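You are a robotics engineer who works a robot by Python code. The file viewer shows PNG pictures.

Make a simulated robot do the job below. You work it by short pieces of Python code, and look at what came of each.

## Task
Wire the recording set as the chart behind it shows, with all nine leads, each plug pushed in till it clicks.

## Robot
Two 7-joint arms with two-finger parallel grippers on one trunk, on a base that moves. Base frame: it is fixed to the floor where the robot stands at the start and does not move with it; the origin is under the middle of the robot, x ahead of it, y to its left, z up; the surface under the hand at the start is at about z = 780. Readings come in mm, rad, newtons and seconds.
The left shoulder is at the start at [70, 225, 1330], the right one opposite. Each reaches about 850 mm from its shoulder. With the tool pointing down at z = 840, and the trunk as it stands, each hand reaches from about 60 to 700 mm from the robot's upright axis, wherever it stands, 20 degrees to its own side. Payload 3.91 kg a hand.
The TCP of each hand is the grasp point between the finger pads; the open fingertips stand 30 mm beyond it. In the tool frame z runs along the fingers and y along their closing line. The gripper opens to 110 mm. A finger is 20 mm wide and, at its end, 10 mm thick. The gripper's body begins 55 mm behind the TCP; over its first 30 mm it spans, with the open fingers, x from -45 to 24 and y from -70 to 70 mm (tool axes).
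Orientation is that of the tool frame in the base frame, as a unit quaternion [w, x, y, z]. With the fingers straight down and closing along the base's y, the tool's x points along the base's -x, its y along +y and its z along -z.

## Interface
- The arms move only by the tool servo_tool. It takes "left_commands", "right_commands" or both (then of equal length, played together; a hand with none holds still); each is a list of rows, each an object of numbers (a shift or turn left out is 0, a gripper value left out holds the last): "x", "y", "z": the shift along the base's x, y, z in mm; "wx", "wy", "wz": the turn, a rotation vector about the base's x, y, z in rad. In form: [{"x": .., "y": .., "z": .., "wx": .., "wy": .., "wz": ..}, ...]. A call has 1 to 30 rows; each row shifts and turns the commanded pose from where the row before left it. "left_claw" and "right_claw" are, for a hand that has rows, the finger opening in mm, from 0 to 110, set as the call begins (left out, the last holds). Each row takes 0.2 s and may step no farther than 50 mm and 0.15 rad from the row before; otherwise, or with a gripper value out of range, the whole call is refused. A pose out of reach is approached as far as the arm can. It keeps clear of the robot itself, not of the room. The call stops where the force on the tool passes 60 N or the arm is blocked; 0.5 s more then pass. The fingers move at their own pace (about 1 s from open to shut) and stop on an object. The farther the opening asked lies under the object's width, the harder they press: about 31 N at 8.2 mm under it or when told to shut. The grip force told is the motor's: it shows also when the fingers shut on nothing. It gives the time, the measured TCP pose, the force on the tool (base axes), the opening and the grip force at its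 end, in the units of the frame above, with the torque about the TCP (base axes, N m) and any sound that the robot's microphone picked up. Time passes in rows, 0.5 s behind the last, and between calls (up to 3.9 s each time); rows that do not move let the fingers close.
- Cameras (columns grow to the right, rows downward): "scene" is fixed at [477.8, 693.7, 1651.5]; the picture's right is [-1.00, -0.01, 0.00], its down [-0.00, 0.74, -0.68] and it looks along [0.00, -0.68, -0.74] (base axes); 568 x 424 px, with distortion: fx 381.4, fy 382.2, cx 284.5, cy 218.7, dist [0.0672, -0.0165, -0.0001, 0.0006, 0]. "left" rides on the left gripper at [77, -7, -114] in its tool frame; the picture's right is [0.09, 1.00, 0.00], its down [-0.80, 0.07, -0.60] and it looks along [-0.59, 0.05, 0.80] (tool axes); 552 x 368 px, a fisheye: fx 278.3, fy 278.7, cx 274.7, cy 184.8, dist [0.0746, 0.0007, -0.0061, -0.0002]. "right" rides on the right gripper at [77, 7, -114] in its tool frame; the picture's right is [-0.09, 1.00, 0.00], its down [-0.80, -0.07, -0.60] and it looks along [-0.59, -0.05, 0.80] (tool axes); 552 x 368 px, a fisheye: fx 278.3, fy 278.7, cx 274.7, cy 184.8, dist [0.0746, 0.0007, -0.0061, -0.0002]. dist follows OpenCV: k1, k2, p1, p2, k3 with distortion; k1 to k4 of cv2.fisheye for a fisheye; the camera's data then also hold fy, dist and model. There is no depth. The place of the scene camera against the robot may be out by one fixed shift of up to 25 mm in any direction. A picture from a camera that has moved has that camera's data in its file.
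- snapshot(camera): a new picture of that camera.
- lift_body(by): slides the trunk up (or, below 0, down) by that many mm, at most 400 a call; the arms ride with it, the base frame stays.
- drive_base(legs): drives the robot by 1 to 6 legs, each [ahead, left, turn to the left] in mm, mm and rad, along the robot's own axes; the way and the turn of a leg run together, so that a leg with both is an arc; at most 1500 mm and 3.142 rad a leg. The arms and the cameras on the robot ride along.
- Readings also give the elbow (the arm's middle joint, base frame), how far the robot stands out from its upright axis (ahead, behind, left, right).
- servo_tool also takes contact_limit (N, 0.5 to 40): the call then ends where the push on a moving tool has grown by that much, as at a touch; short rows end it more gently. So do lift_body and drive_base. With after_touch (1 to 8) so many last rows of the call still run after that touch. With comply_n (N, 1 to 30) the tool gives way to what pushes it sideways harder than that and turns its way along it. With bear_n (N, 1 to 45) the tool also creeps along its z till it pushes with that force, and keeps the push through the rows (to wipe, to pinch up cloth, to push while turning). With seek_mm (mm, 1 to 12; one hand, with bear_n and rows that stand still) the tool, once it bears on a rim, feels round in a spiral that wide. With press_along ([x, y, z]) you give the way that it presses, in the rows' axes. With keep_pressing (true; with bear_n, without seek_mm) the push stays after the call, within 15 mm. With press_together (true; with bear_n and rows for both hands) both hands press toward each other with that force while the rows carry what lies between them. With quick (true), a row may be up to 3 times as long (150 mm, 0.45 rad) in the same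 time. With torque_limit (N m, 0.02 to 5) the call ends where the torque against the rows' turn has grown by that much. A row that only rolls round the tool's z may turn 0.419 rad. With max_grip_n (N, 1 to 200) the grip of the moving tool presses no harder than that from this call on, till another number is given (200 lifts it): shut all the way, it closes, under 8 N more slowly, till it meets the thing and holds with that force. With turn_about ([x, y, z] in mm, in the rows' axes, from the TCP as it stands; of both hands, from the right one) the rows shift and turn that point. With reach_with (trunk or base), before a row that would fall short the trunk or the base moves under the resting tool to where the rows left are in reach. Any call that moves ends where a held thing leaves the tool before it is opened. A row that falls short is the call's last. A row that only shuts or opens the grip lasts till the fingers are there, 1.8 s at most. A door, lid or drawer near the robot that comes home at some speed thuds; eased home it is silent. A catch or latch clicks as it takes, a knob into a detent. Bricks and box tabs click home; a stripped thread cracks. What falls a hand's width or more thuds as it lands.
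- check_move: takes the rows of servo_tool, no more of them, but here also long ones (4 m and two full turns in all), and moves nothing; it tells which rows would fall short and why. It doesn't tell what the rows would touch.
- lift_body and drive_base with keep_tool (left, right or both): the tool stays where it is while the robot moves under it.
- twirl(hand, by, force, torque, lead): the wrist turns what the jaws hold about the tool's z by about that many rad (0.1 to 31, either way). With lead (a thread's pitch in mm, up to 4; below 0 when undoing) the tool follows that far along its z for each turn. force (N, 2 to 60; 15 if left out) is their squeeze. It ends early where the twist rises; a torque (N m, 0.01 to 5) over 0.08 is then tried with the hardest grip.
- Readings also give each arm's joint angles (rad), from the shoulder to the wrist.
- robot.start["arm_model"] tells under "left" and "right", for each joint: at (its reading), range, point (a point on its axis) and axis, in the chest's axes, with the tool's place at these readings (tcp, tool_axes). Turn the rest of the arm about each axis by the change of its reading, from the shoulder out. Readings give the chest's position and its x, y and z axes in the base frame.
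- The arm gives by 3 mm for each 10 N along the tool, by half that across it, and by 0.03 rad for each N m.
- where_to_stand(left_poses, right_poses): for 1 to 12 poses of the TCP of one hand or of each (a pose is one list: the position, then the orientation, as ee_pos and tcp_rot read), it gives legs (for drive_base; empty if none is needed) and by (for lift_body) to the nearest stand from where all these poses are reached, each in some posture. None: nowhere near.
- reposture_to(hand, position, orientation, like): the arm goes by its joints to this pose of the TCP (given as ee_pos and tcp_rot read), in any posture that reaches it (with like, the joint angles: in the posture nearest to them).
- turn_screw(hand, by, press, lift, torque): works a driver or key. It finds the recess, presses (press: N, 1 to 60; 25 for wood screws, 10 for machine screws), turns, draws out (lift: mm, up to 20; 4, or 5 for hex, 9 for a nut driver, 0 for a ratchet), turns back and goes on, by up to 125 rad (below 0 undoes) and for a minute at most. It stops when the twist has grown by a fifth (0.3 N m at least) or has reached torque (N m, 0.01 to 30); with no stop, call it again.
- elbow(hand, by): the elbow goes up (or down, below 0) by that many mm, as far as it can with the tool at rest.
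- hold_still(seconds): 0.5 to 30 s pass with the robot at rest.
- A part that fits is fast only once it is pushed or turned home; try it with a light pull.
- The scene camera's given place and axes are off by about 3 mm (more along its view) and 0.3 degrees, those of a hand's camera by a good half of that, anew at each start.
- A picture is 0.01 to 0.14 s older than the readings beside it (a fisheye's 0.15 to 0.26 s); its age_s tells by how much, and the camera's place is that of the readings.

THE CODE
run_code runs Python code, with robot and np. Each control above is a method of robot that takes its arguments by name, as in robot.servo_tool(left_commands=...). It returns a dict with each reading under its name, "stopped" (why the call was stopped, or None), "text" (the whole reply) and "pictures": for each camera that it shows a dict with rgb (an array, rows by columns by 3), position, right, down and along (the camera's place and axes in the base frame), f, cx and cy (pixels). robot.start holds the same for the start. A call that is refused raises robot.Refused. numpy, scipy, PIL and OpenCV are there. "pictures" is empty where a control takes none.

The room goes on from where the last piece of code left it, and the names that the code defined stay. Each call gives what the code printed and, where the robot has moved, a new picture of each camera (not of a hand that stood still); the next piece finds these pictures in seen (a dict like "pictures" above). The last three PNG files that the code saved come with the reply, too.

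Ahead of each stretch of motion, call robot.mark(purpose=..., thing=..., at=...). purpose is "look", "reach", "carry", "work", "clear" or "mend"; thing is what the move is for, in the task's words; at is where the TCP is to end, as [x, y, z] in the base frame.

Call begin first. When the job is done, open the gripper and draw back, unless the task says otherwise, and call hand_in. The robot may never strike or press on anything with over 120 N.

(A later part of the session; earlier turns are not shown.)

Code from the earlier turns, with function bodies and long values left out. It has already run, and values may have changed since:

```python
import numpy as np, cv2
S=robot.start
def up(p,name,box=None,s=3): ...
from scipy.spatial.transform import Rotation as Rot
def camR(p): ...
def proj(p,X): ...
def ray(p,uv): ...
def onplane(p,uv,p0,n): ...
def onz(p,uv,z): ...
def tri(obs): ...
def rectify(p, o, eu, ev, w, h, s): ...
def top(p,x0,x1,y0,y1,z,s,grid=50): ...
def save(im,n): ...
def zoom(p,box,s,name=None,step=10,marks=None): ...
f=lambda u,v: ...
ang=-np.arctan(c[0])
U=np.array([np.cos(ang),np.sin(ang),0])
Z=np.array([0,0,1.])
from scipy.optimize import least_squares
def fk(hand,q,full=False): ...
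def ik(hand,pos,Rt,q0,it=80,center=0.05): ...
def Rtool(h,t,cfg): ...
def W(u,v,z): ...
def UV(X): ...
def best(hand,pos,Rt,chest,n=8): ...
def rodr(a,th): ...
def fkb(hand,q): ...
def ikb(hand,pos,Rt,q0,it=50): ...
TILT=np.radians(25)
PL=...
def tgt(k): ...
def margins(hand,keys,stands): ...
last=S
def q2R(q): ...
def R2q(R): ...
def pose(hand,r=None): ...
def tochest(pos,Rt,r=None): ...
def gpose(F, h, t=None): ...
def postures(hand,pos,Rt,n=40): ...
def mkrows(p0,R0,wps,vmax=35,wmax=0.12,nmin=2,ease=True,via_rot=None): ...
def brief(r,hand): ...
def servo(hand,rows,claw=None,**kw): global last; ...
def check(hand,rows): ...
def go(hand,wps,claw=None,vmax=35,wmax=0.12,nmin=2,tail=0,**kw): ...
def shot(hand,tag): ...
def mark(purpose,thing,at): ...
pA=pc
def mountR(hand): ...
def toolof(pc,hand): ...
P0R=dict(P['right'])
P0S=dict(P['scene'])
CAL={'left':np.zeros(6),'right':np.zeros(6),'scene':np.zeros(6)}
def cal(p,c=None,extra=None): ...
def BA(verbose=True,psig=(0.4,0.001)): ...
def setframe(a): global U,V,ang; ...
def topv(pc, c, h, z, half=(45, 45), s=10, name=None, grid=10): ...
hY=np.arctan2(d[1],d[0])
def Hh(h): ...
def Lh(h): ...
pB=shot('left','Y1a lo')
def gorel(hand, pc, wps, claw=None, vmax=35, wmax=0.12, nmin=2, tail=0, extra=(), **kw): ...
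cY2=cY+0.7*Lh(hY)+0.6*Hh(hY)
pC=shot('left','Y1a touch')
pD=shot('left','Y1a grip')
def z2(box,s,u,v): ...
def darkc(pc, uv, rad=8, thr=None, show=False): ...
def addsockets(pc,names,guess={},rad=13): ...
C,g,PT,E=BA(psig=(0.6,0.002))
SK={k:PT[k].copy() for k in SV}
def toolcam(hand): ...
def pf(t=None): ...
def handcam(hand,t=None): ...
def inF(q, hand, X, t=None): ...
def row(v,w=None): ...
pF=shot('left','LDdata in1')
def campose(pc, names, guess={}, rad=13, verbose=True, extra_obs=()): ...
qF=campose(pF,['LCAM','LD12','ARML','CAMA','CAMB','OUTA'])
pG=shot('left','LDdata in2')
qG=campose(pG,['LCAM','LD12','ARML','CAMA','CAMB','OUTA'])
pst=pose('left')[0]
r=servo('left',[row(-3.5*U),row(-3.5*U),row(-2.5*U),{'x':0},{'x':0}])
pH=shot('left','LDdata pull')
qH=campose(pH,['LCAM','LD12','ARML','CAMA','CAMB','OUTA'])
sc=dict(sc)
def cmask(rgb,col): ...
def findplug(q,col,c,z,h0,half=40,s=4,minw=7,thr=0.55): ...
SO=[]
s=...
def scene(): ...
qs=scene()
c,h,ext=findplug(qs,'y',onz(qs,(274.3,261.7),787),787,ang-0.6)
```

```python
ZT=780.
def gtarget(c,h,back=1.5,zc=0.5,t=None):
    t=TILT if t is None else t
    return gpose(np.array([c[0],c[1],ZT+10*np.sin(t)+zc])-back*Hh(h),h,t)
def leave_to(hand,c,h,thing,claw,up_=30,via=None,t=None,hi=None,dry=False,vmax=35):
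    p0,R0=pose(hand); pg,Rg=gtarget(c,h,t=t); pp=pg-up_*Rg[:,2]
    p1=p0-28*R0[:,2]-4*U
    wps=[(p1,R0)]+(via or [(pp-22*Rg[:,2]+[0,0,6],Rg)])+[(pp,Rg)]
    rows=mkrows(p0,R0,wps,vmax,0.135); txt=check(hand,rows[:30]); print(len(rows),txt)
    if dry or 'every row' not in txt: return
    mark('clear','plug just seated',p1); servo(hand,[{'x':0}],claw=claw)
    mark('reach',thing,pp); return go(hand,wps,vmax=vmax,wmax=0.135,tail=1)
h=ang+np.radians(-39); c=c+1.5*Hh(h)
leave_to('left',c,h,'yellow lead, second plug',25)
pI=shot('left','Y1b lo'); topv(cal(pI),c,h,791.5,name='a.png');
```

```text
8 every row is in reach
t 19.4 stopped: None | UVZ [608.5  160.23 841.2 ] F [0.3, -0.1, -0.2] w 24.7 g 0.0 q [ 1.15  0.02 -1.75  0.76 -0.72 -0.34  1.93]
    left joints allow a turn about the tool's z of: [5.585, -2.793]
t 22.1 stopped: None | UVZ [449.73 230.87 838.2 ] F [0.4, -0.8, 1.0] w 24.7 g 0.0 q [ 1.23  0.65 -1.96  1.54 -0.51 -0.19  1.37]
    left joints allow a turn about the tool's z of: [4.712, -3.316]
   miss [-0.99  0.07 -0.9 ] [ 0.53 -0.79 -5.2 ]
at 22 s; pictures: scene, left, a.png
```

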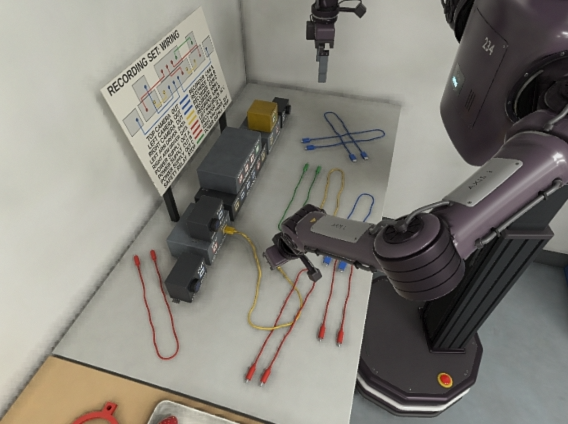

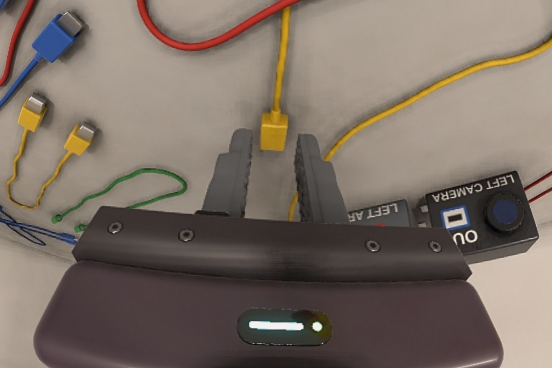

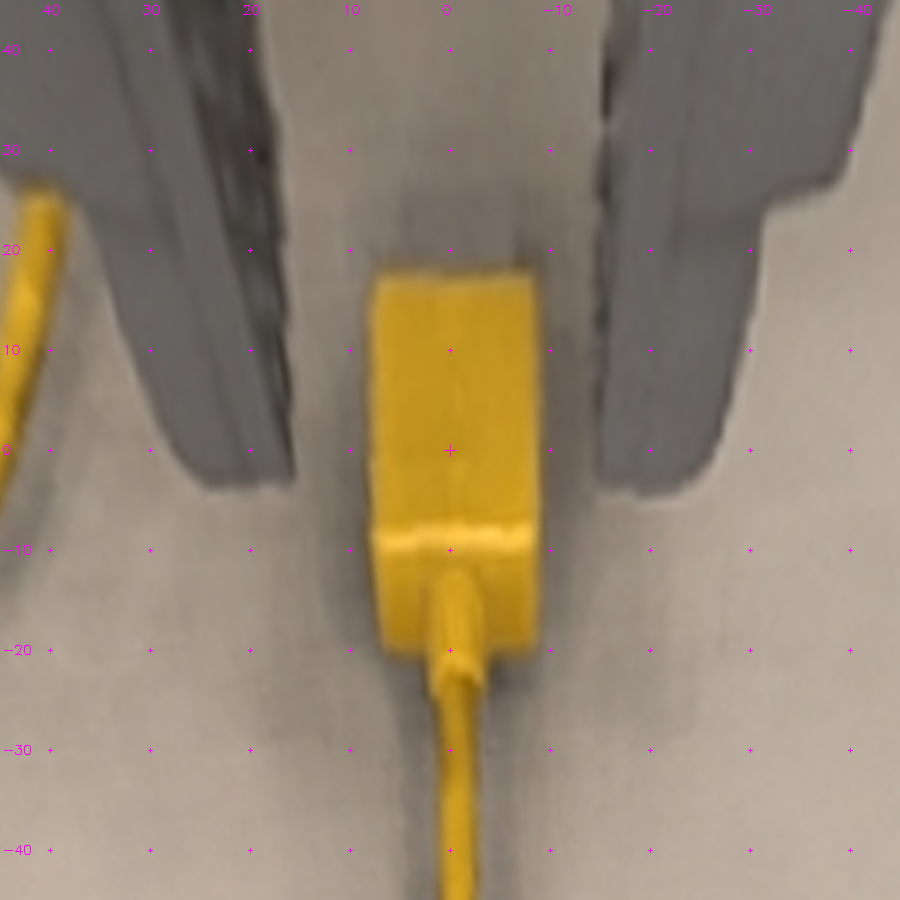

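```python
from scipy.optimize import minimize
def boxpts(x0,x1,w,hh,b=0.7):
    o=[]
    for sx,x in((1,x0),(-1,x1)):
        for sy in(-1,1):
            for sz in(-1,1):
                o+=[[x,sy*(w/2-b),sz*(hh/2-b)],[x+sx*b,sy*w/2,sz*(hh/2-b)],[x+sx*b,sy*(w/2-b),sz*hh/2]]
    return np.array(o)
def cylpts(x0,x1,r0,r1=None):
    a=np.linspace(0,2*np.pi,20,endpoint=False); r1=r0 if r1 is None else r1
    return np.r_[np.c_[np.full(20,x0),r0*np.cos(a),r0*np.sin(a)],np.c_[np.full(20,x1),r1*np.cos(a),r1*np.sin(a)]]
DIM={'y':dict(l=26,w=16,h=12,box=True,rl=9,rr=3),'b':dict(l=26,w=17,h=9,box=True,rl=9,rr=3),'r':dict(l=26,w=11,h=11,box=False,rl=9,rr=3),'g':dict(l=26,w=11,h=11,box=False,rl=9,rr=3)}
def parts(d):
    body=boxpts(-d['l']/2,d['l']/2,d['w'],d['h']) if d['box'] else cylpts(-d['l']/2,d['l']/2,d['w']/2)
    return [body,cylpts(-d['l']/2-d['rl'],-d['l']/2,d['rr']*0.93,d['rr'])]
def render(q,pts,c,R,box,s=6):
    im=np.zeros(((box[3]-box[1])*s,(box[2]-box[0])*s),np.uint8)
    for p_ in pts:
        uv=(proj(q,c+p_@R.T)-[box[0]-.5,box[1]-.5])*s-.5
        hull=cv2.convexHull(uv.astype(np.float32))[:,0]; cv2.fillConvexPoly(im,np.round(hull*16).astype(np.int32),255,cv2.LINE_8,4)
    return cv2.resize(im.astype(np.float32)/255,(box[2]-box[0],box[3]-box[1]),interpolation=cv2.INTER_AREA)
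def Rplug(h,pitch=0,roll=0): return Rot.from_euler('ZYX',[h,-pitch,roll]).as_matrix()
def softmask(rgb,col):
    m=cmask(rgb,col); return np.clip((m-0.25)/0.6,0,1)
def fitplug(q,col,c,h,free=(),name=None,d=None,s=9,rgb=None,extra=None):
    d=dict(d or DIM[col]); rgb=q['rgb'] if rgb is None else rgb
    c=np.array(c,float); uv=proj(q,c+np.vstack(parts(d))@Rplug(h).T); box=[int(uv[:,0].min()-10),int(uv[:,1].min()-6),int(uv[:,0].max()+11),int(uv[:,1].max()+12)]
    box=[max(box[0],0),max(box[1],0),min(box[2],rgb.shape[1]),min(box[3],rgb.shape[0])]
    M=softmask(rgb[box[1]:box[3],box[0]:box[2]],col)
    def un(x):
        dd=dict(d); cc=c+x[0]*Hh(h)+x[1]*Lh(h); pit=0
        for i,k in enumerate(free):
            if k=='z': cc=cc+x[3+i]*Z
            elif k=='pitch': pit=x[3+i]/20
            else: dd[k]+=x[3+i]
        return cc,h+x[2]/20,dd,pit
    def res(x):
        cc,hh,dd,pit=un(x); m=cv2.GaussianBlur(render(q,parts(dd),cc,Rplug(hh,pit),box),(0,0),0.5); return (m-M).ravel()
    def jac(x):
        J=[]
        for i in range(len(x)):
            e=np.zeros(len(x));e[i]=0.25; J.append((res(x+e)-res(x-e))/0.5)
        return np.array(J).T
    x=np.zeros(3+len(free)); bestc=1e18
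    for a in np.arange(-6,6.1,1.5):
        for b in np.arange(-4.5,4.6,1.5):
            xx=np.zeros(len(x));xx[:2]=a,b; cst=(res(xx)**2).sum()
            if cst<bestc: bestc,x=cst,xx
    for it in range(14):
        J=jac(x);r_=res(x); x=x-np.linalg.solve(J.T@J+0.3*np.eye(len(x)),J.T@r_)
    cc,hh,dd,pit=un(x)
    if name:
        bx=(box[0]-20,box[1]-15,box[2]+20,box[3]+25); im=zoom(rgb,bx,s,None,10)
        for p_ in parts(dd):
            uv=(proj(q,cc+p_@Rplug(hh,pit).T)-bx[:2])*s; cv2.polylines(im,[cv2.convexHull(uv.astype(np.float32)).astype(np.int32)],True,(0,255,255),1)
        save(im,name)
    return cc,hh,dd,pit,float((res(x)**2).sum()/M.sum())
for p_ in (pA,pB,pC):
    o=fitplug(cal(p_,extra=E[p_['tag']]),'y',[cY2[0],cY2[1],786],hY,free=('l','w','h')); print(UV(o[0]),np.degrees(o[1]-ang),o[2],o[4])
c2,h2,_,_,e=fitplug(cal(pI),'y',[c[0],c[1],786],h,name='a.png'); print(Hh(h)@(c2-c),Lh(h)@(c2-c),np.degrees(h2-h),e)
```

```text
[487.47 240.77 786.  ] -65.3336254382474 {'l': np.float64(37.06969058480279), 'w': np.float64(18.41101245831056), 'h': np.float64(1.8766975802605028), 'box': True, 'rl': 9, 'rr': 3} 0.024577637356265263
[487.33 241.03 786.  ] -65.14832276562515 {'l': np.float64(34.2789546209465), 'w': np.float64(17.639747414943926), 'h': np.float64(5.645855906080727), 'box': True, 'rl': 9, 'rr': 3} 0.015157293690807712
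[487.01 241.31 786.  ] -65.51330849640776 {'l': np.float64(31.609773350139825), 'w': np.float64(18.28034225773942), 'h': np.float64(7.973544610631771), 'box': True, 'rl': 9, 'rr': 3} 0.025489930327997935
3.6266714735445023 -0.7041140883937201 -2.0483477829840435 0.11325193032768212
at 22 s; pictures: a.png
```

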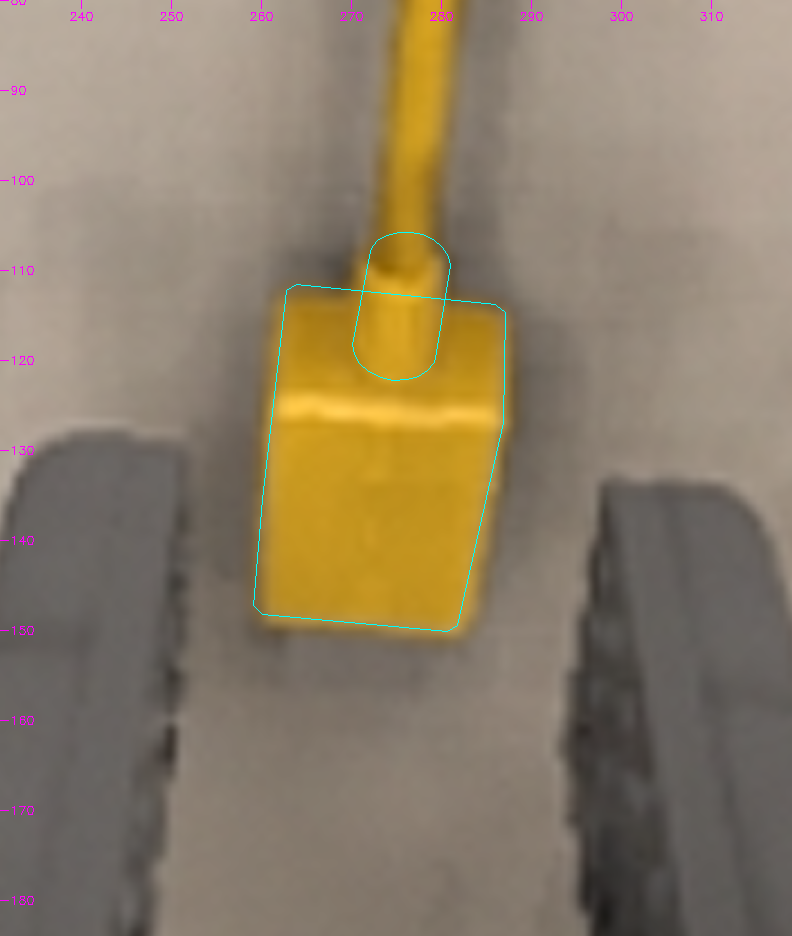

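```python
def softmask(rgb,col):
    r,g_,b=[rgb[...,i].astype(float) for i in range(3)]; s=r+g_+b+30
    m={'y':((r+g_)/2-b)/s,'b':(b-r)/s,'r':(r-(g_+b)/2)/s,'g':(g_-(r+b)/2)/s}[col]
    if col=='y': m=np.where((r-g_)/s>0.2,0.04,m); m=np.where(g_>r,0.04,m)
    bg=np.percentile(m,25); hi=np.percentile(m,92); hi=np.median(m[m>(bg+hi)/2])
    return np.clip(((m-bg)/(hi-bg)-0.5)*1.5+0.5,0,1)
def parts(d):
    body=boxpts(-d['l']/2,d['l']/2,d['w'],d['h']) if d['box'] else cylpts(-d['l']/2,d['l']/2,d['w']/2)
    return [body,cylpts(-d['l']/2-d['rl'],-d['l']/2,d['rr']*0.93,d['rr']),cylpts(-d['l']/2-d['rl']-4,-d['l']/2,2)]
for p_ in (pA,pB,pC):
    o=fitplug(cal(p_,extra=E[p_['tag']]),'y',[cY2[0],cY2[1],786],hY,free=('l','w')); print(UV(o[0]),np.degrees(o[1]-ang),o[2],o[4])
c2,h2,dd,_,e=fitplug(cal(pI),'y',[c[0],c[1],786],h,free=('l','w'),name='a.png'); print(Hh(h)@(c2-c),Lh(h)@(c2-c),np.degrees(h2-h),dd,e)
```

```text
[486.89 241.5  786.  ] -66.10851605663224 {'l': np.float64(27.246484024134624), 'w': np.float64(16.823588889892182), 'h': 12, 'box': True, 'rl': 9, 'rr': 3} 0.045387400932967524
[486.74 241.85 786.  ] -65.71934259998149 {'l': np.float64(26.15582153893746), 'w': np.float64(16.554254384577874), 'h': 12, 'box': True, 'rl': 9, 'rr': 3} 0.034442600560278744
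[486.63 241.99 786.  ] -65.92815605664937 {'l': np.float64(25.421773244729685), 'w': np.float64(17.188860114591265), 'h': 12, 'box': True, 'rl': 9, 'rr': 3} 0.03844552190928112
3.715932068861524 -0.5750147403311681 -0.13032244273992188 {'l': np.float64(26.386170165913775), 'w': np.float64(16.48497394694795), 'h': 12, 'box': True, 'rl': 9, 'rr': 3} 0.06911659279745946
at 22 s; pictures: a.png
```

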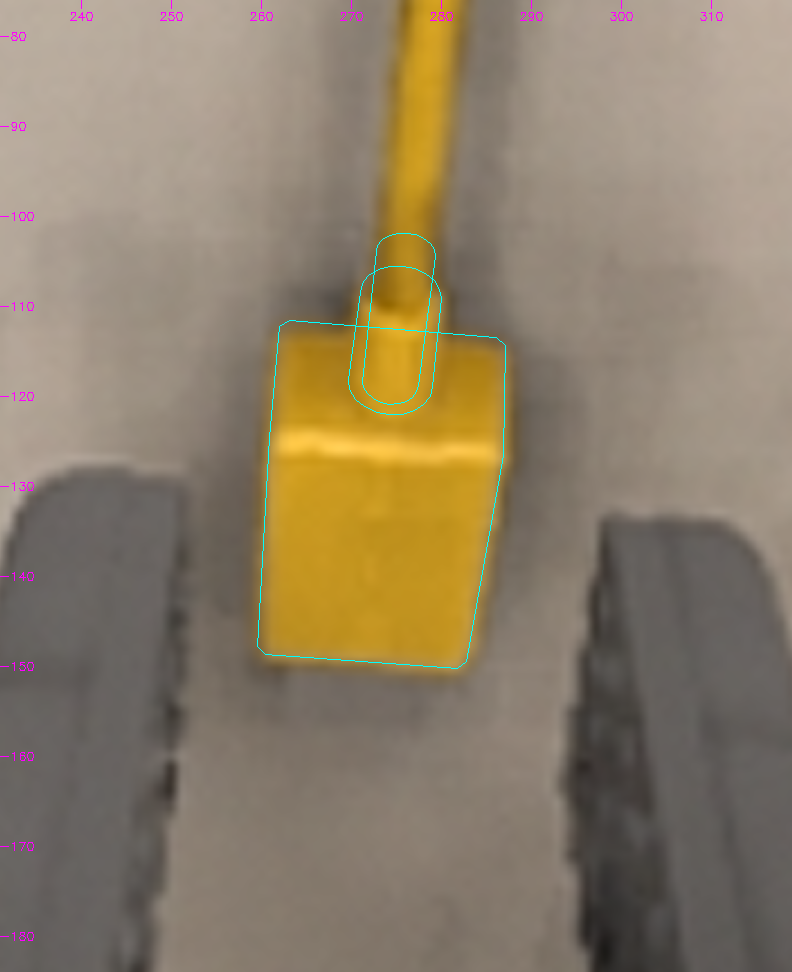

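```python
def grasp(hand,pc,c,h,col,thing,claw=None,back=1.5,t=None,touch=True):
    pg,Rg=gtarget(c,h,back,0,t)
    mark('reach',thing,pg)
    p0,R0=toolof(pc,hand)
    wps=[(pg-15*Rg[:,2],Rg),(pg+[0,0,2.5],Rg)]
    rows=mkrows(p0,R0,wps,7,0.1)+[{'z':-1.0}]*6
    r=servo(hand,rows,claw,contact_limit=3)
    p,R=pose(hand); zc=(p+R@[10,0,30])[2]; print('corner z',round(zc,1))
    if zc>ZT+2.2 or not r['stopped']: print('NOT ON TABLE'); return None
    r=servo(hand,[{'z':0.4},{'x':0}],claw=0)
    return shot(hand,thing+' grip')
def carry(hand,sock,thing,zax,stand=45,via=None,lift=28,t=None,vmax=35,dry=False):
    p0,R0=pose(hand); pi_,Ri=gpose(SK[sock]-stand*U-zax*Z,ang,t)
    wps=[(p0+[0,0,lift],R0)]+(via or [])+[(pi_-22*U+[0,0,10],Ri),(pi_,Ri)]
    rows=mkrows(p0,R0,wps,vmax,0.135); txt=check(hand,(rows+[row(40*U)])[:30]); print(len(rows),txt)
    if dry or 'every row' not in txt: return None
    mark('carry',thing,pi_); r=go(hand,wps,vmax=vmax,wmax=0.135,tail=1)
    return shot(hand,sock+' pre')
pJ=grasp('left',pI,c2,h2,'y','yellow lead, second plug')
if pJ is not None:
    hc=handcam('left'); o=fitplug(hc,'y',[1,0,1.4],0,rgb=pJ['rgb'],name='a.png'); print('in hand',o[0],np.degrees(o[1]),o[4])
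    o=fitplug(hc,'y',[1,0,1.4],0,rgb=pD['rgb']); print('first plug in hand',o[0],np.degrees(o[1]),o[4])
    pK=carry('left','ARML','yellow lead plug to RECORDER ARM L',1.2)
    if pK is not None: zoom(pK,(230,115,320,220),10,'b.png',10,marks=[proj(cal(pK),SK['ARML'])]);
```

```text
t 24.8 stopped: stopped in row 10 (left hand): the force on the tool changed by as much as was asked; the commanded pose now lies on the row's line, as far along as the tool got | UVZ [461.54 220.52 812.2 ] F [0.7, 0.6, 0.1] w 24.7 g 0.0 q [ 1.17  0.56 -1.96  1.41 -0.48 -0.17  1.35]
    left joints allow a turn about the tool's z of: [4.712, -3.491]
    stopped in row 10 (left hand): the force on the tool changed by as much as was asked; the commanded pose now lies on the row's line, as far along as the tool got
corner z 780.8
t 26.4 stopped: None | UVZ [461.47 220.39 812.5 ] F [0.3, 0.0, 1.0] w 15.9 g 30.7 q [ 1.17  0.56 -1.96  1.41 -0.49 -0.17  1.35]
    left joints allow a turn about the tool's z of: [4.712, -3.491]
in hand [-0.33  0.22  1.4 ] 0.26769840691670455 0.04685209699358985
first plug in hand [0.32 0.12 1.4 ] 0.22828556368133754 0.0552750709317432
9 every row is in reach
t 28.8 stopped: None | UVZ [581.6  63.8 839.9] F [-0.3, -0.1, -1.1] w 15.9 g 31.2 q [ 1.06 -0.12 -1.65  0.77 -0.74 -0.55  1.95]
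    left joints allow a turn about the tool's z of: [5.76, -2.269]
   miss [ 1.01 -0.44  0.82] [ 2.53 -5.96  4.  ]
at 29 s; pictures: scene, left, a.png, b.png
```

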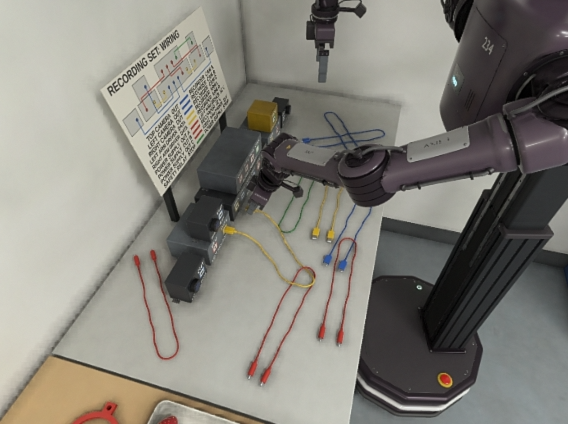

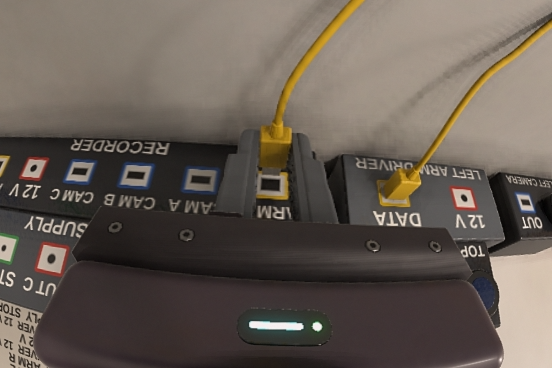

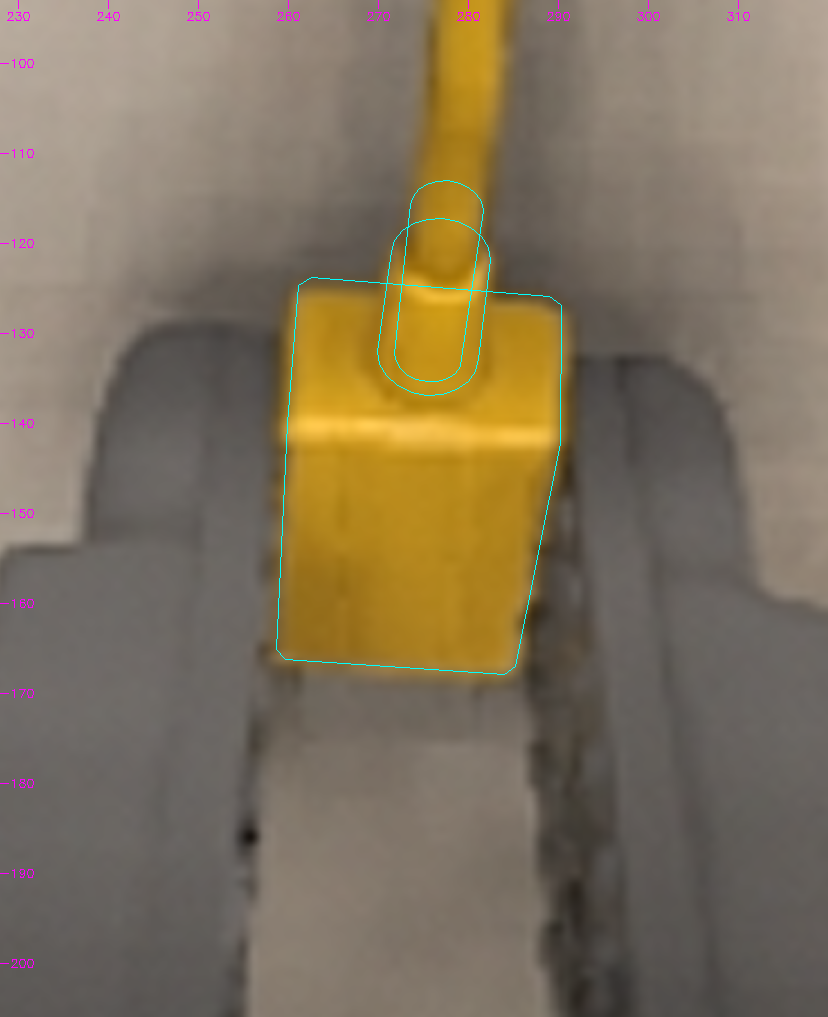

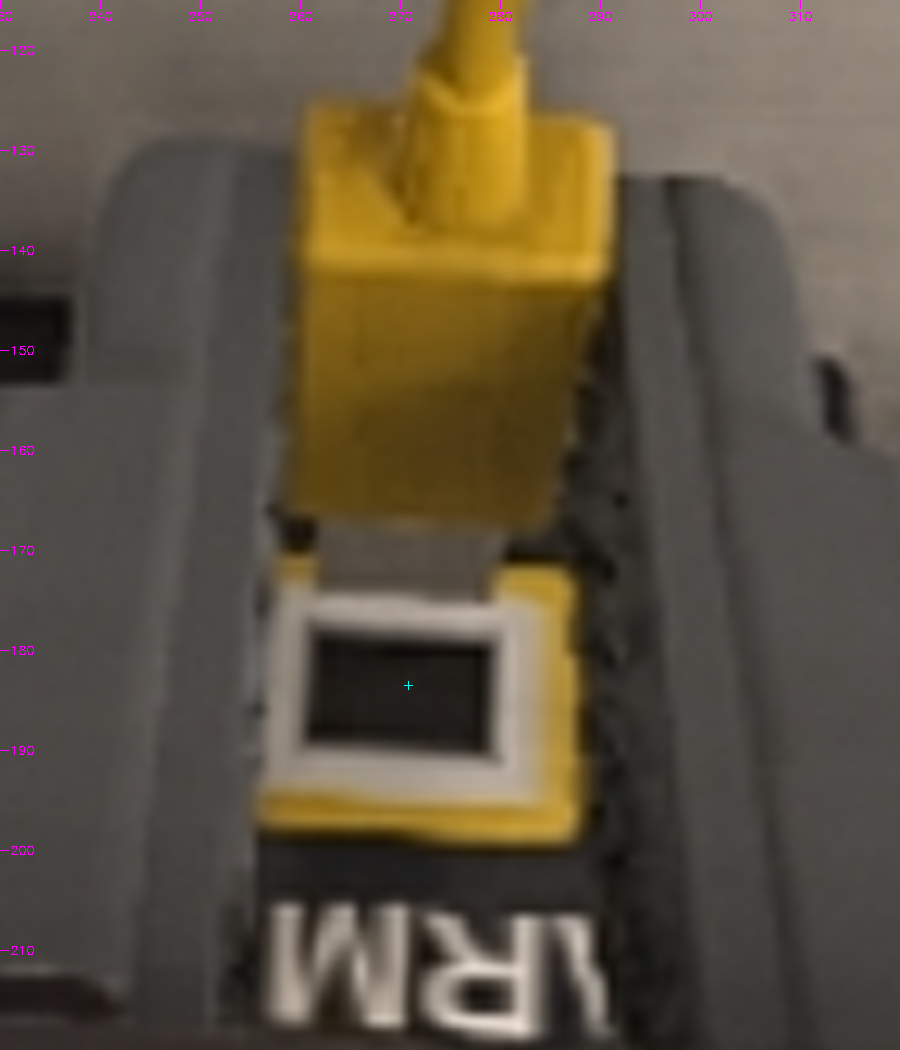

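```python
USED={'LDdata'}
def visible(pc,hand,skip=()):
    q=cal(pc); out=[]
    for k in SK:
        if k in USED or k in skip: continue
        uv=proj(q,SK[k])
        if 12<uv[0]<540 and 12<uv[1]<300:
            if 60<uv[0]<480 and uv[1]>203: continue
            if 205<uv[0]<262 or 282<uv[0]<345: continue
            out.append(k)
    return out
def align(hand,pc,sock,guess={},t=None,rad=13):
    q=campose(pc,visible(pc,hand),guess,rad); s_=inF(q,hand,SK[sock],t); hc=handcam(hand,t); A=camR(hc)@camR(q).T
    c,a,tch=darkc(pc,guess.get(sock,proj(q,SK[sock])),rad); s2=onplane(hc,c,s_,A@U)
    print('socket in F',s_,'direct',s2,tch,'U in F',A@U*100,'Z in F',A@Z*100); return (s2 if not tch else s_),A
def insert(hand,sock,s_,A,plug,home,thing,over=7,first=4.5,lim1=7,lim2=25,pull=2.2):
    # plug: (y,z) of the plug's nose axis in F; home: socket x in F when seated
    D=A.T@(s_-np.array([home,plug[0],plug[1]])); dU=D@U; lat=D-dU*U; print('to go',UV(D))
    pst=pose(hand)[0]; mark('work',thing,pst+D)
    rest=dU-first-10; n=int(np.ceil(rest/3.5))
    r=servo(hand,[row(5*U+lat),row(5*U)]+[row(rest/n*U)]*n,contact_limit=lim1)
    mv=UV(pose(hand)[0]-pst); print('moved',mv,'force',UV(r[hand+'_force']))
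    if r['stopped'] and mv[0]<dU-first-2.5: print('BLOCKED'); return False
    rem=(dU-mv[0] if r['stopped'] else first)+over; n=int(np.ceil(rem/2.2))
    r=servo(hand,[row(rem/n*U)]*n,contact_limit=lim2); fU=r[hand+'_force']@U
    print('moved',UV(pose(hand)[0]-pst),'force',UV(r[hand+'_force']),'heard',r.get('heard'))
    if not r.get('heard'): print('NO CLICK'); return False
    return pullcheck(hand,sock,fU,pull)
def pullcheck(hand,sock,fU,pull=2.2):
    b=max(0,-fU)*0.46+pull; pst=pose(hand)[0]
    r=servo(hand,[row(-b/2*U),row(-b/2*U),{'x':0},{'x':0}]); f_=UV(r[hand+'_force']); print('pull: moved',UV(pose(hand)[0]-pst),'force',f_,r.get('heard'))
    USED.add(sock); return f_[0]>1.8
s_,A=align('left',pK,'ARML')
o=fitplug(hc,'y',[0,0,1.2],0,rgb=np.where((np.arange(368)>169)[:,None,None],np.uint8(90),pK['rgb'])); print('in hand',o[0],np.degrees(o[1]),o[4])
ok=insert('left','ARML',s_,A,(0.1,1.2),14.3,'yellow lead plug into RECORDER ARM L'); print(ok)
pL=shot('left','ARML in'); q=campose(pL,visible(pL,'left')); print(inF(q,'left',SK['ARML'])); zoom(pL,(230,115,320,220),8,'a.png',10);
```

```text
n 8 adj [ 0.96 -0.2   0.84  1.63 -2.15 -1.37] res 0.4590881748485742
socket in F [44.16  1.    1.54] direct [44.16  0.81  1.52] False U in F [100.    -0.34  -0.45] Z in F [  0.45   0.29 100.  ]
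in hand [-0.16  0.14  1.2 ] -0.6858566808141847 0.06109840861084722
to go [29.86  0.82  0.46]
t 30.6 stopped: stopped in row 7 (left hand): the force on the tool changed by as much as was asked; the commanded pose now lies on the row's line, as far along as the tool got | UVZ [600.62  65.29 839.5 ] F [-0.1, 0.2, 0.7] w 16.0 g 30.5 q [ 1.06 -0.19 -1.64  0.62 -0.72 -0.49  1.88]
    left joints allow a turn about the tool's z of: [2.094, -2.269]
    stopped in row 7 (left hand): the force on the tool changed by as much as was asked; the commanded pose now lies on the row's line, as far along as the tool got
moved [19.02  1.49 -0.4 ] force [-0.15  0.16  0.7 ]
BLOCKED
False
skip ARML [268.87 167.63] [269.08 168.5 ] True
n 7 adj [-1.13 -0.72 -0.2   1.39 -0.14 -0.61] res 0.36946381970352604
[25.26  0.3   1.32]
at 31 s; pictures: scene, left, a.png
```

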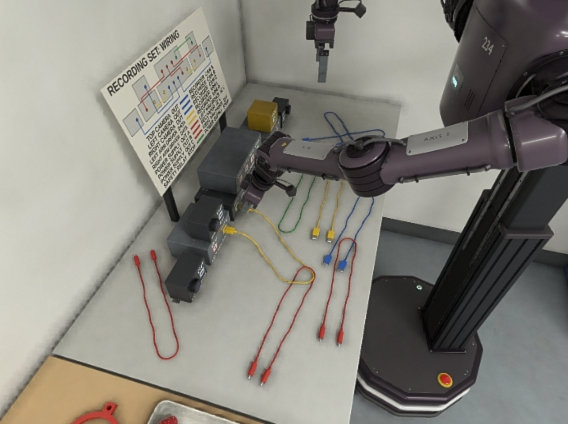

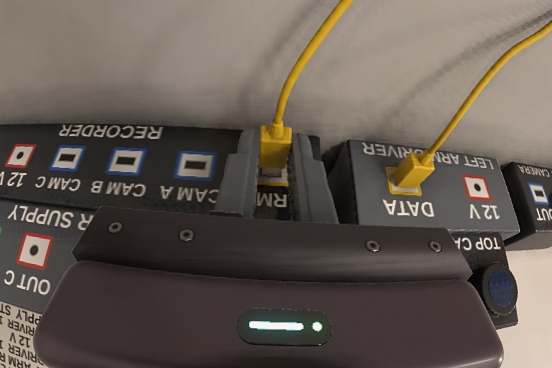

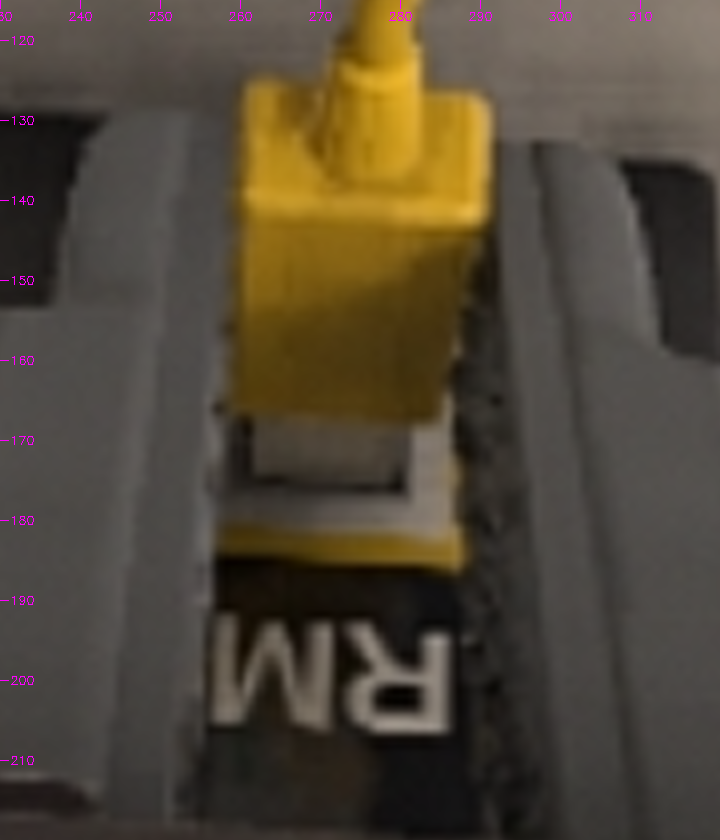

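```python
pst=pose('left')[0]
r=servo('left',[row(2.2*U)]*8,contact_limit=22); fU=r['left_force']@U
print('moved',UV(pose('left')[0]-pst),'force',UV(r['left_force']),r.get('heard'))
pL=shot('left','ARML in'); q=campose(pL,visible(pL,'left',['ARML'])); print(inF(q,'left',SK['ARML'])); zoom(pL,(230,115,320,220),8,'a.png',10);
```

```text
t 33.5 stopped: None | UVZ [611.87  64.87 838.4 ] F [-13.4, 6.6, 4.2] w 16.0 g 31.0 q [ 0.84 -0.22 -1.02  0.56 -0.45 -0.81  1.13]
    left joints allow a turn about the tool's z of: [1.396, -0.349]
    heard: snap
moved [11.25 -0.42 -1.1 ] force [-14.7    2.66   4.2 ] snap
skip CAMA [191.68 154.97] [188.65 152.58] True
skip CAMB [119.57 150.94] [116.16 148.96] True
n 3 adj [-1.7  -1.1  -0.89  2.79 -2.22 -2.2 ] res 0.27525260442950383
[14.19  0.25  1.24]
at 34 s; pictures: scene, left, a.png
```

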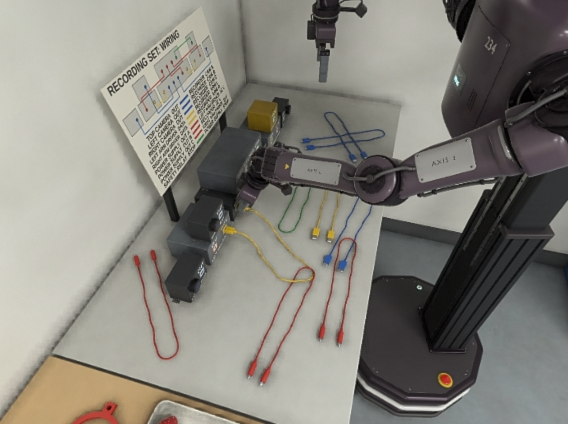

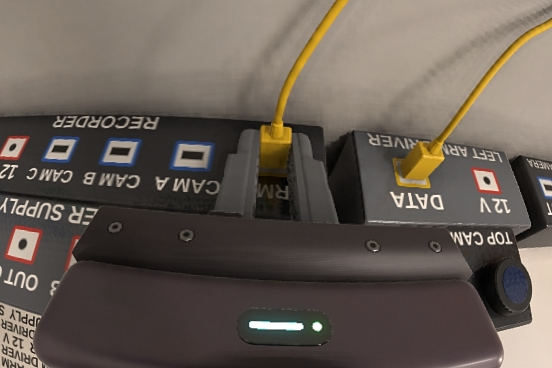

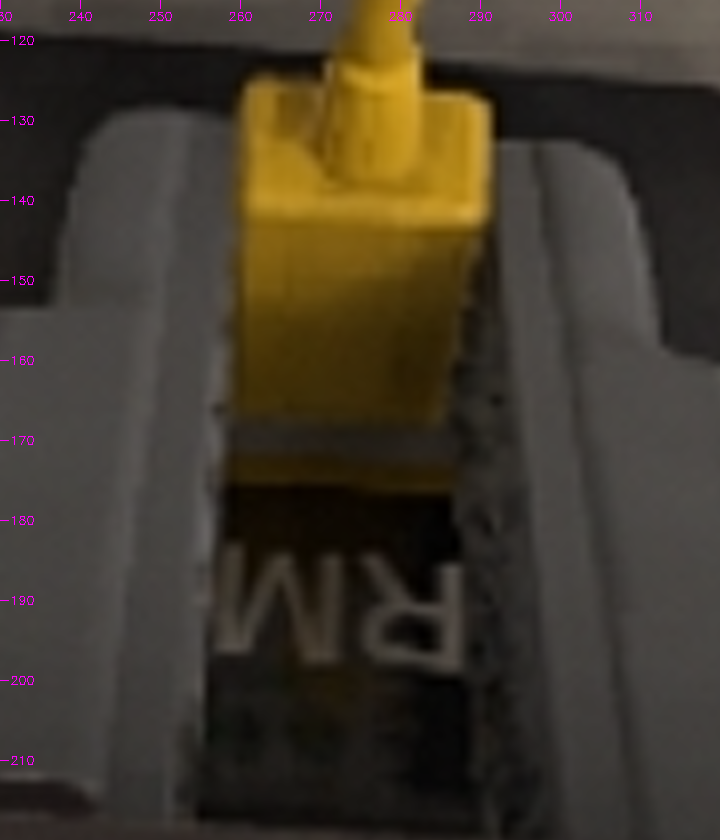

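```python
print(pullcheck('left','ARML',fU))
qs=scene()
GP={}
for k,(u,v,hh),col,z in [('B2a',(502,-322,24),'b',785),('B2b',(527,-357,24),'b',785),('B3a',(337,-310,119),'b',785),('B3b',(301,-336,119),'b',785),('Ga',(485,-200,-89),'g',785),('Gb',(439,-203,-89),'g',785)]:
    c,h,ext=findplug(qs,col,W(u,v,z),z,ang+np.radians(hh),35,thr=0.6); GP[k]=(c,h); print(k,UV(c),np.degrees(h-ang).round(1),np.array(ext))
topv(qs,W(420,-380,0),ang,784,half=(300,240),s=2.4,grid=50,name='a.png')
for k in['B2a','B3a','B3b']:
    p,R=gtarget(GP[k][0],ang+np.radians(PL[k][2])); print(k)
    for q,m in postures('right',p-30*R[:,2],R)[:4]: print('  ',q,round(m,2),UV(fk('right',q,True)[2][3]+S['chest position']))
for k in['RCAM','CAMC']:
    p,R=gpose(SK[k]-20*U,ang); print(k)
    for q,m in postures('right',p,R)[:4]: print('  ',q,round(m,2),UV(fk('right',q,True)[2][3]+S['chest position']))
```

```text
t 34.4 stopped: None | UVZ [611.33  64.93 838.  ] F [5.7, -0.7, 0.4] w 16.0 g 31.2 q [ 0.81 -0.18 -1.04  0.64 -0.45 -0.83  1.15]
    left joints allow a turn about the tool's z of: [3.142, -0.698]
pull: moved [-0.54  0.05 -0.4 ] force [5.67 0.9  0.4 ] None
True
B2a [ 499.54 -315.37  785.  ] 40.5 [-16.39  15.81 -13.24  13.11]
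B2b [ 525.14 -351.5   785.  ] 52.5 [-15.56  16.   -13.1   12.07]
B3a [ 345.67 -303.27  785.  ] 112.8 [-14.63  14.8   -8.91  10.04]
B3b [ 309.51 -327.3   785.  ] 106.8 [-13.45  13.83  -8.58   9.45]
Traceback (most recent call last):
  File "code31", line 6, in <module>
    c,h,ext=findplug(qs,col,W(u,v,z),z,ang+np.radians(hh),35,thr=0.6); GP[k]=(c,h); print(k,UV(c),np.degrees(h-ang).round(1),np.array(ext))
            ~~~~~~~~^^^^^^^^^^^^^^^^^^^^^^^^^^^^^^^^^^^^^^^^^^^^^^^^^
  File "code24", line 12, in findplug
    i=1+np.argmin(np.linalg.norm(ce[1:]-half*s,axis=1)); v,u=np.nonzero(lab==i)
        ~~~~~~~~~^^^^^^^^^^^^^^^^^^^^^^^^^^^^^^^^^^^^^^
ValueError: attempt to get argmin of an empty sequence
at 34 s; pictures: scene
```

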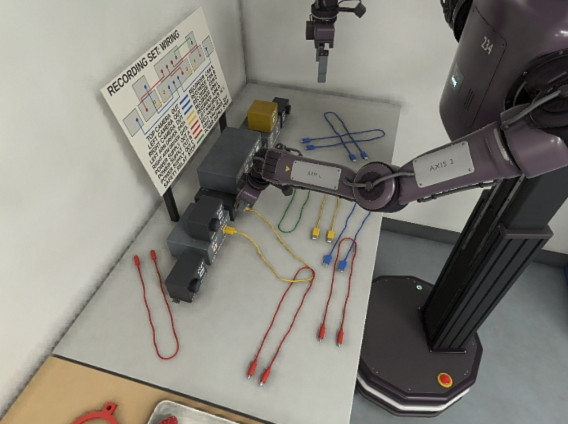

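```python
topv(qs,W(400,-450,0),ang,784,half=(250,200),s=3,grid=50,name='a.png')
topv(cal(P0R),W(450,-400,0),ang,784,half=(200,130),s=3.5,grid=50,name='b.png')
for k in['B2a','B3a','B3b']:
    p,R=gtarget(GP[k][0],ang+np.radians(PL[k][2])); print(k)
    for q,m in postures('right',p-30*R[:,2],R)[:4]: print('  ',q,round(m,2),UV(fk('right',q,True)[2][3]+S['chest position']))
for k in['RCAM','CAMC']:
    p,R=gpose(SK[k]-20*U,ang); print(k)
    for q,m in postures('right',p,R)[:4]: print('  ',q,round(m,2),UV(fk('right',q,True)[2][3]+S['chest position']))
```

```text
B2a
   [-0.5   0.59  0.43  1.7  -0.93 -0.56  0.72] 0.51 [  80.1  -391.76 1107.88]
   [-0.63  0.93  0.22  1.74 -0.71 -0.38  0.98] 0.48 [ 111.11 -453.29 1176.38]
   [-0.31  1.49 -0.58  1.77 -0.26 -0.2   1.44] 0.44 [ 215.43 -481.17 1293.37]
   [ 0.07  1.52 -0.99  1.77 -0.23 -0.19  1.47] 0.44 [ 223.12 -479.45 1299.52]
B3a
   [-0.16  1.48 -0.65  1.66 -0.85  0.27 -0.19] 0.55 [ 219.09 -479.48 1289.49]
   [ 0.12  1.5  -0.96  1.67 -0.81  0.29 -0.16] 0.55 [ 225.48 -478.25 1296.22]
   [ 0.41  1.51 -1.27  1.67 -0.78  0.3  -0.14] 0.54 [ 229.52 -477.3  1300.32]
   [ 1.35  1.5  -2.26  1.68 -0.7   0.33 -0.1 ] 0.3 [ 240.97 -473.9  1311.3 ]
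B3b
   [ 0.52  1.6  -1.5   1.72 -0.66  0.33 -0.17] 0.49 [ 217.19 -482.97 1322.43]
   [ 0.19  1.6  -1.18  1.72 -0.65  0.33 -0.16] 0.49 [ 219.49 -482.29 1324.21]
   [-0.12  1.61 -0.89  1.73 -0.63  0.34 -0.15] 0.49 [ 222.28 -481.43 1326.32]
   [-0.86  1.25  0.21  1.66 -1.08  0.14 -0.4 ] 0.29 [ 151.95 -486.22 1256.27]
RCAM
   [ 0.7   1.31 -1.38  1.21 -0.46 -0.05  1.74] 0.88 [ 269.54 -451.62 1260.29]
   [ 0.48  1.29 -1.07  1.2  -0.52 -0.09  1.65] 0.87 [ 259.05 -452.97 1246.31]
   [ 0.24  1.23 -0.7   1.19 -0.6  -0.15  1.52] 0.85 [ 244.86 -451.85 1224.86]
   [ 0.08  1.13 -0.38  1.17 -0.68 -0.23  1.37] 0.78 [ 230.44 -445.98 1199.11]
CAMC
   [ 0.37  0.58 -0.62  1.41 -0.66 -0.99  1.51] 0.8 [ 276.35 -314.36 1097.82]
   [ 0.23  0.43 -0.39  1.44 -0.47 -1.09  1.15] 0.78 [ 239.44 -288.64 1067.57]
   [ 0.62  0.7  -0.99  1.39 -0.75 -0.84  1.87] 0.71 [ 320.39 -330.03 1142.83]
   [ 0.13  0.24 -0.21  1.46 -0.12 -1.15  0.63] 0.64 [ 202.52 -244.83 1043.83]
at 34 s; pictures: a.png, b.png
```

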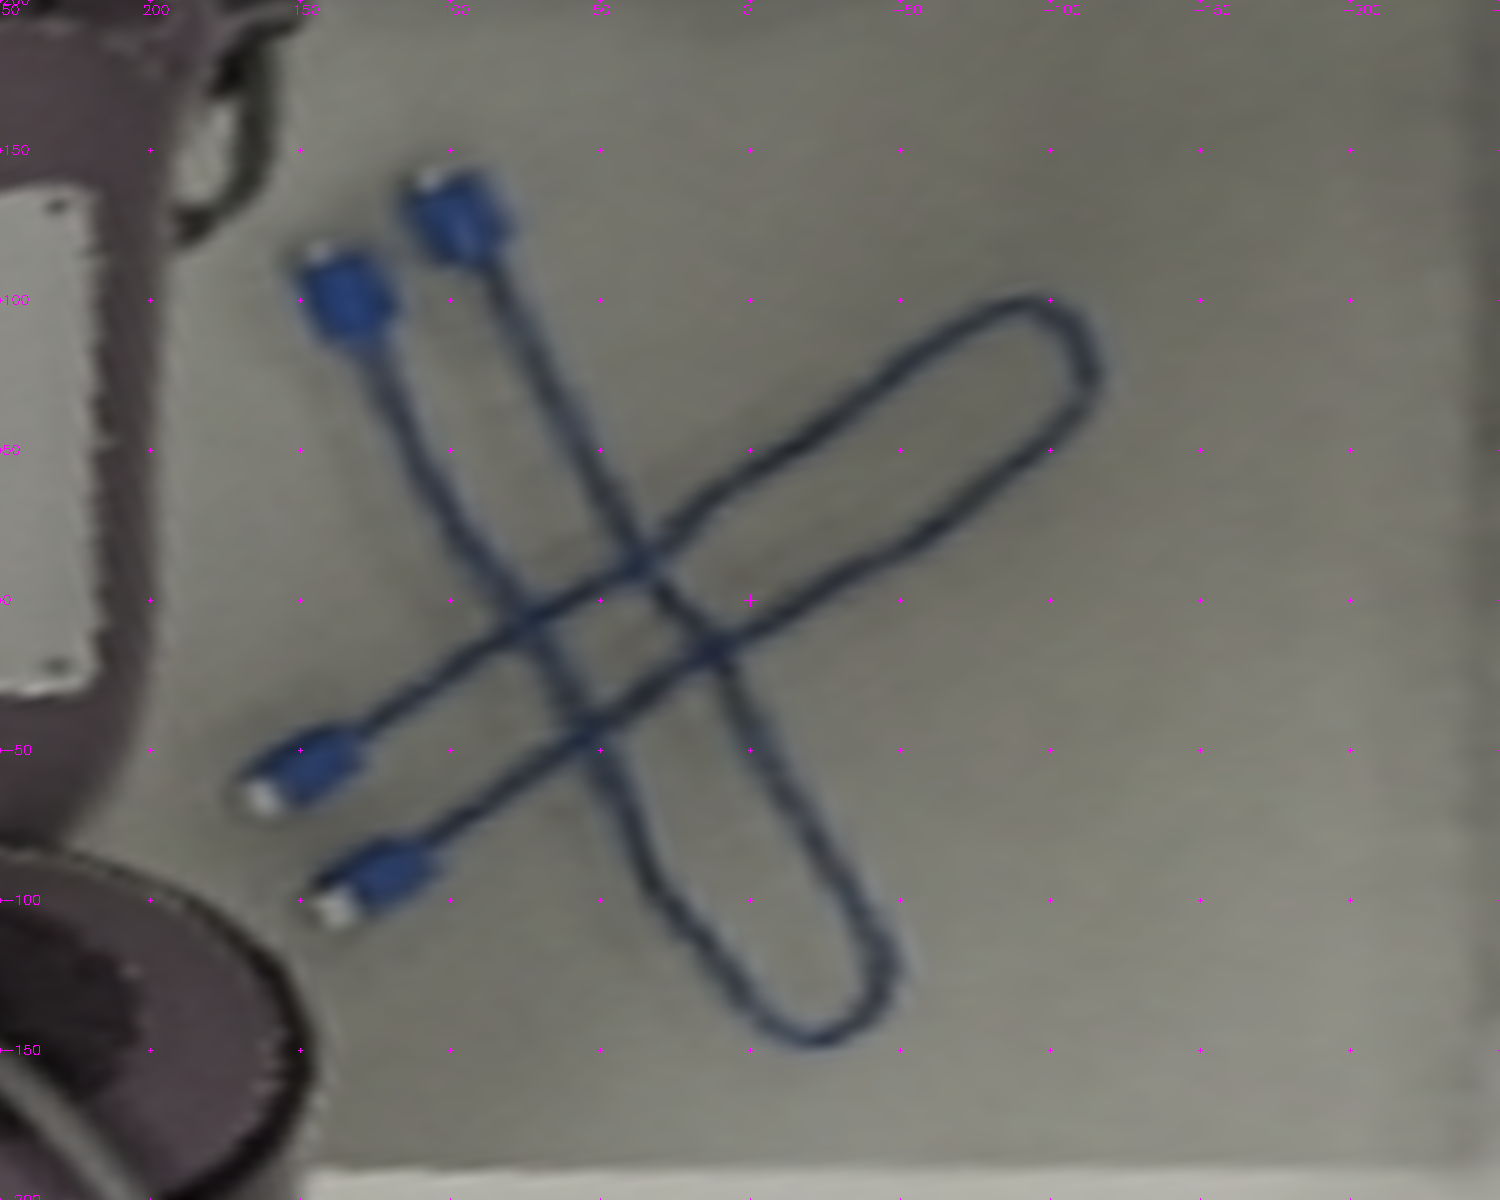

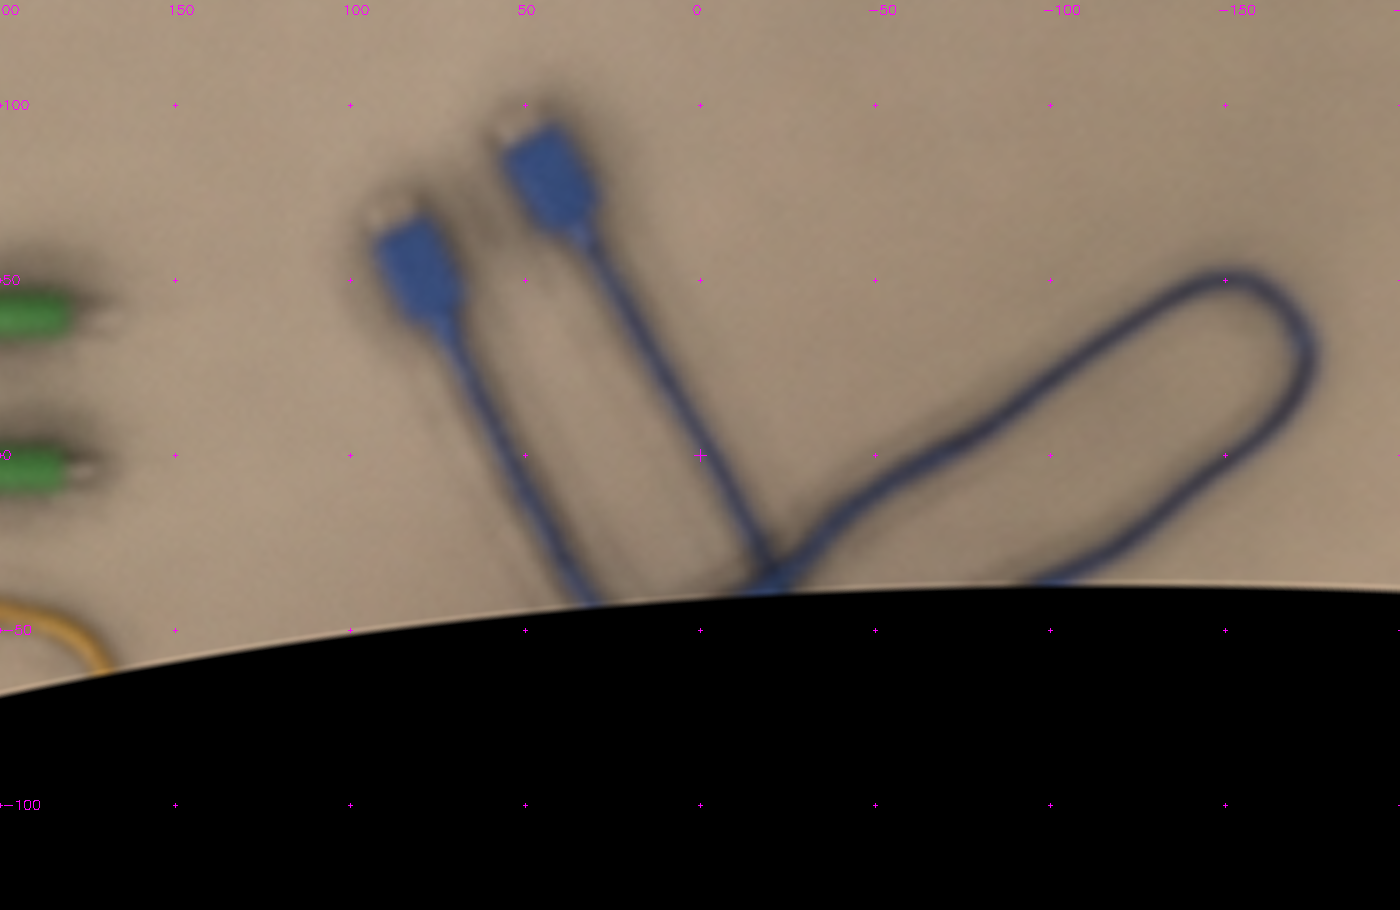

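```python
def both(wl,wr,clawl=None,clawr=None,dry=False,vmax=40,wmax=0.135):
    global last
    rl=mkrows(*pose('left'),wl,vmax,wmax); rr=mkrows(*pose('right'),wr,vmax,wmax); n=max(len(rl),len(rr))
    rl=mkrows(*pose('left'),wl,vmax,wmax,nmin=n); rr=mkrows(*pose('right'),wr,vmax,wmax,nmin=n); n=max(len(rl),len(rr))+1
    rl+=[{'x':0}]*(n-len(rl)); rr+=[{'x':0}]*(n-len(rr))
    txt=robot.check_move(left_commands=rl,right_commands=rr)['text']; print(n,txt)
    if dry or 'short' in txt: return None
    kw={}
    if clawl is not None: kw['left_claw']=clawl
    if clawr is not None: kw['right_claw']=clawr
    last=robot.servo_tool(left_commands=rl,right_commands=rr,**kw); brief(last,'left'); brief(last,'right'); return last
cB=W(528,-357,784.5); hB=ang+np.radians(28)
pg,Rg=gtarget(cB,hB); pp=pg-45*Rg[:,2]
p0,R0=pose('left'); Rp_=Rtool(ang+np.radians(70),TILT,'under')
wl=[(p0-30*R0[:,2]-4*U,R0),(W(430,250,930),Rtool(ang+np.radians(35),TILT,'under')),(np.array([260,440,930.]),Rp_)]
wr=[(pp-70*Rg[:,2],Rg),(pp,Rg)]
both(wl,wr,dry=True)
```

```text
19 every row is in reach
at 34 s; pictures: scene
```

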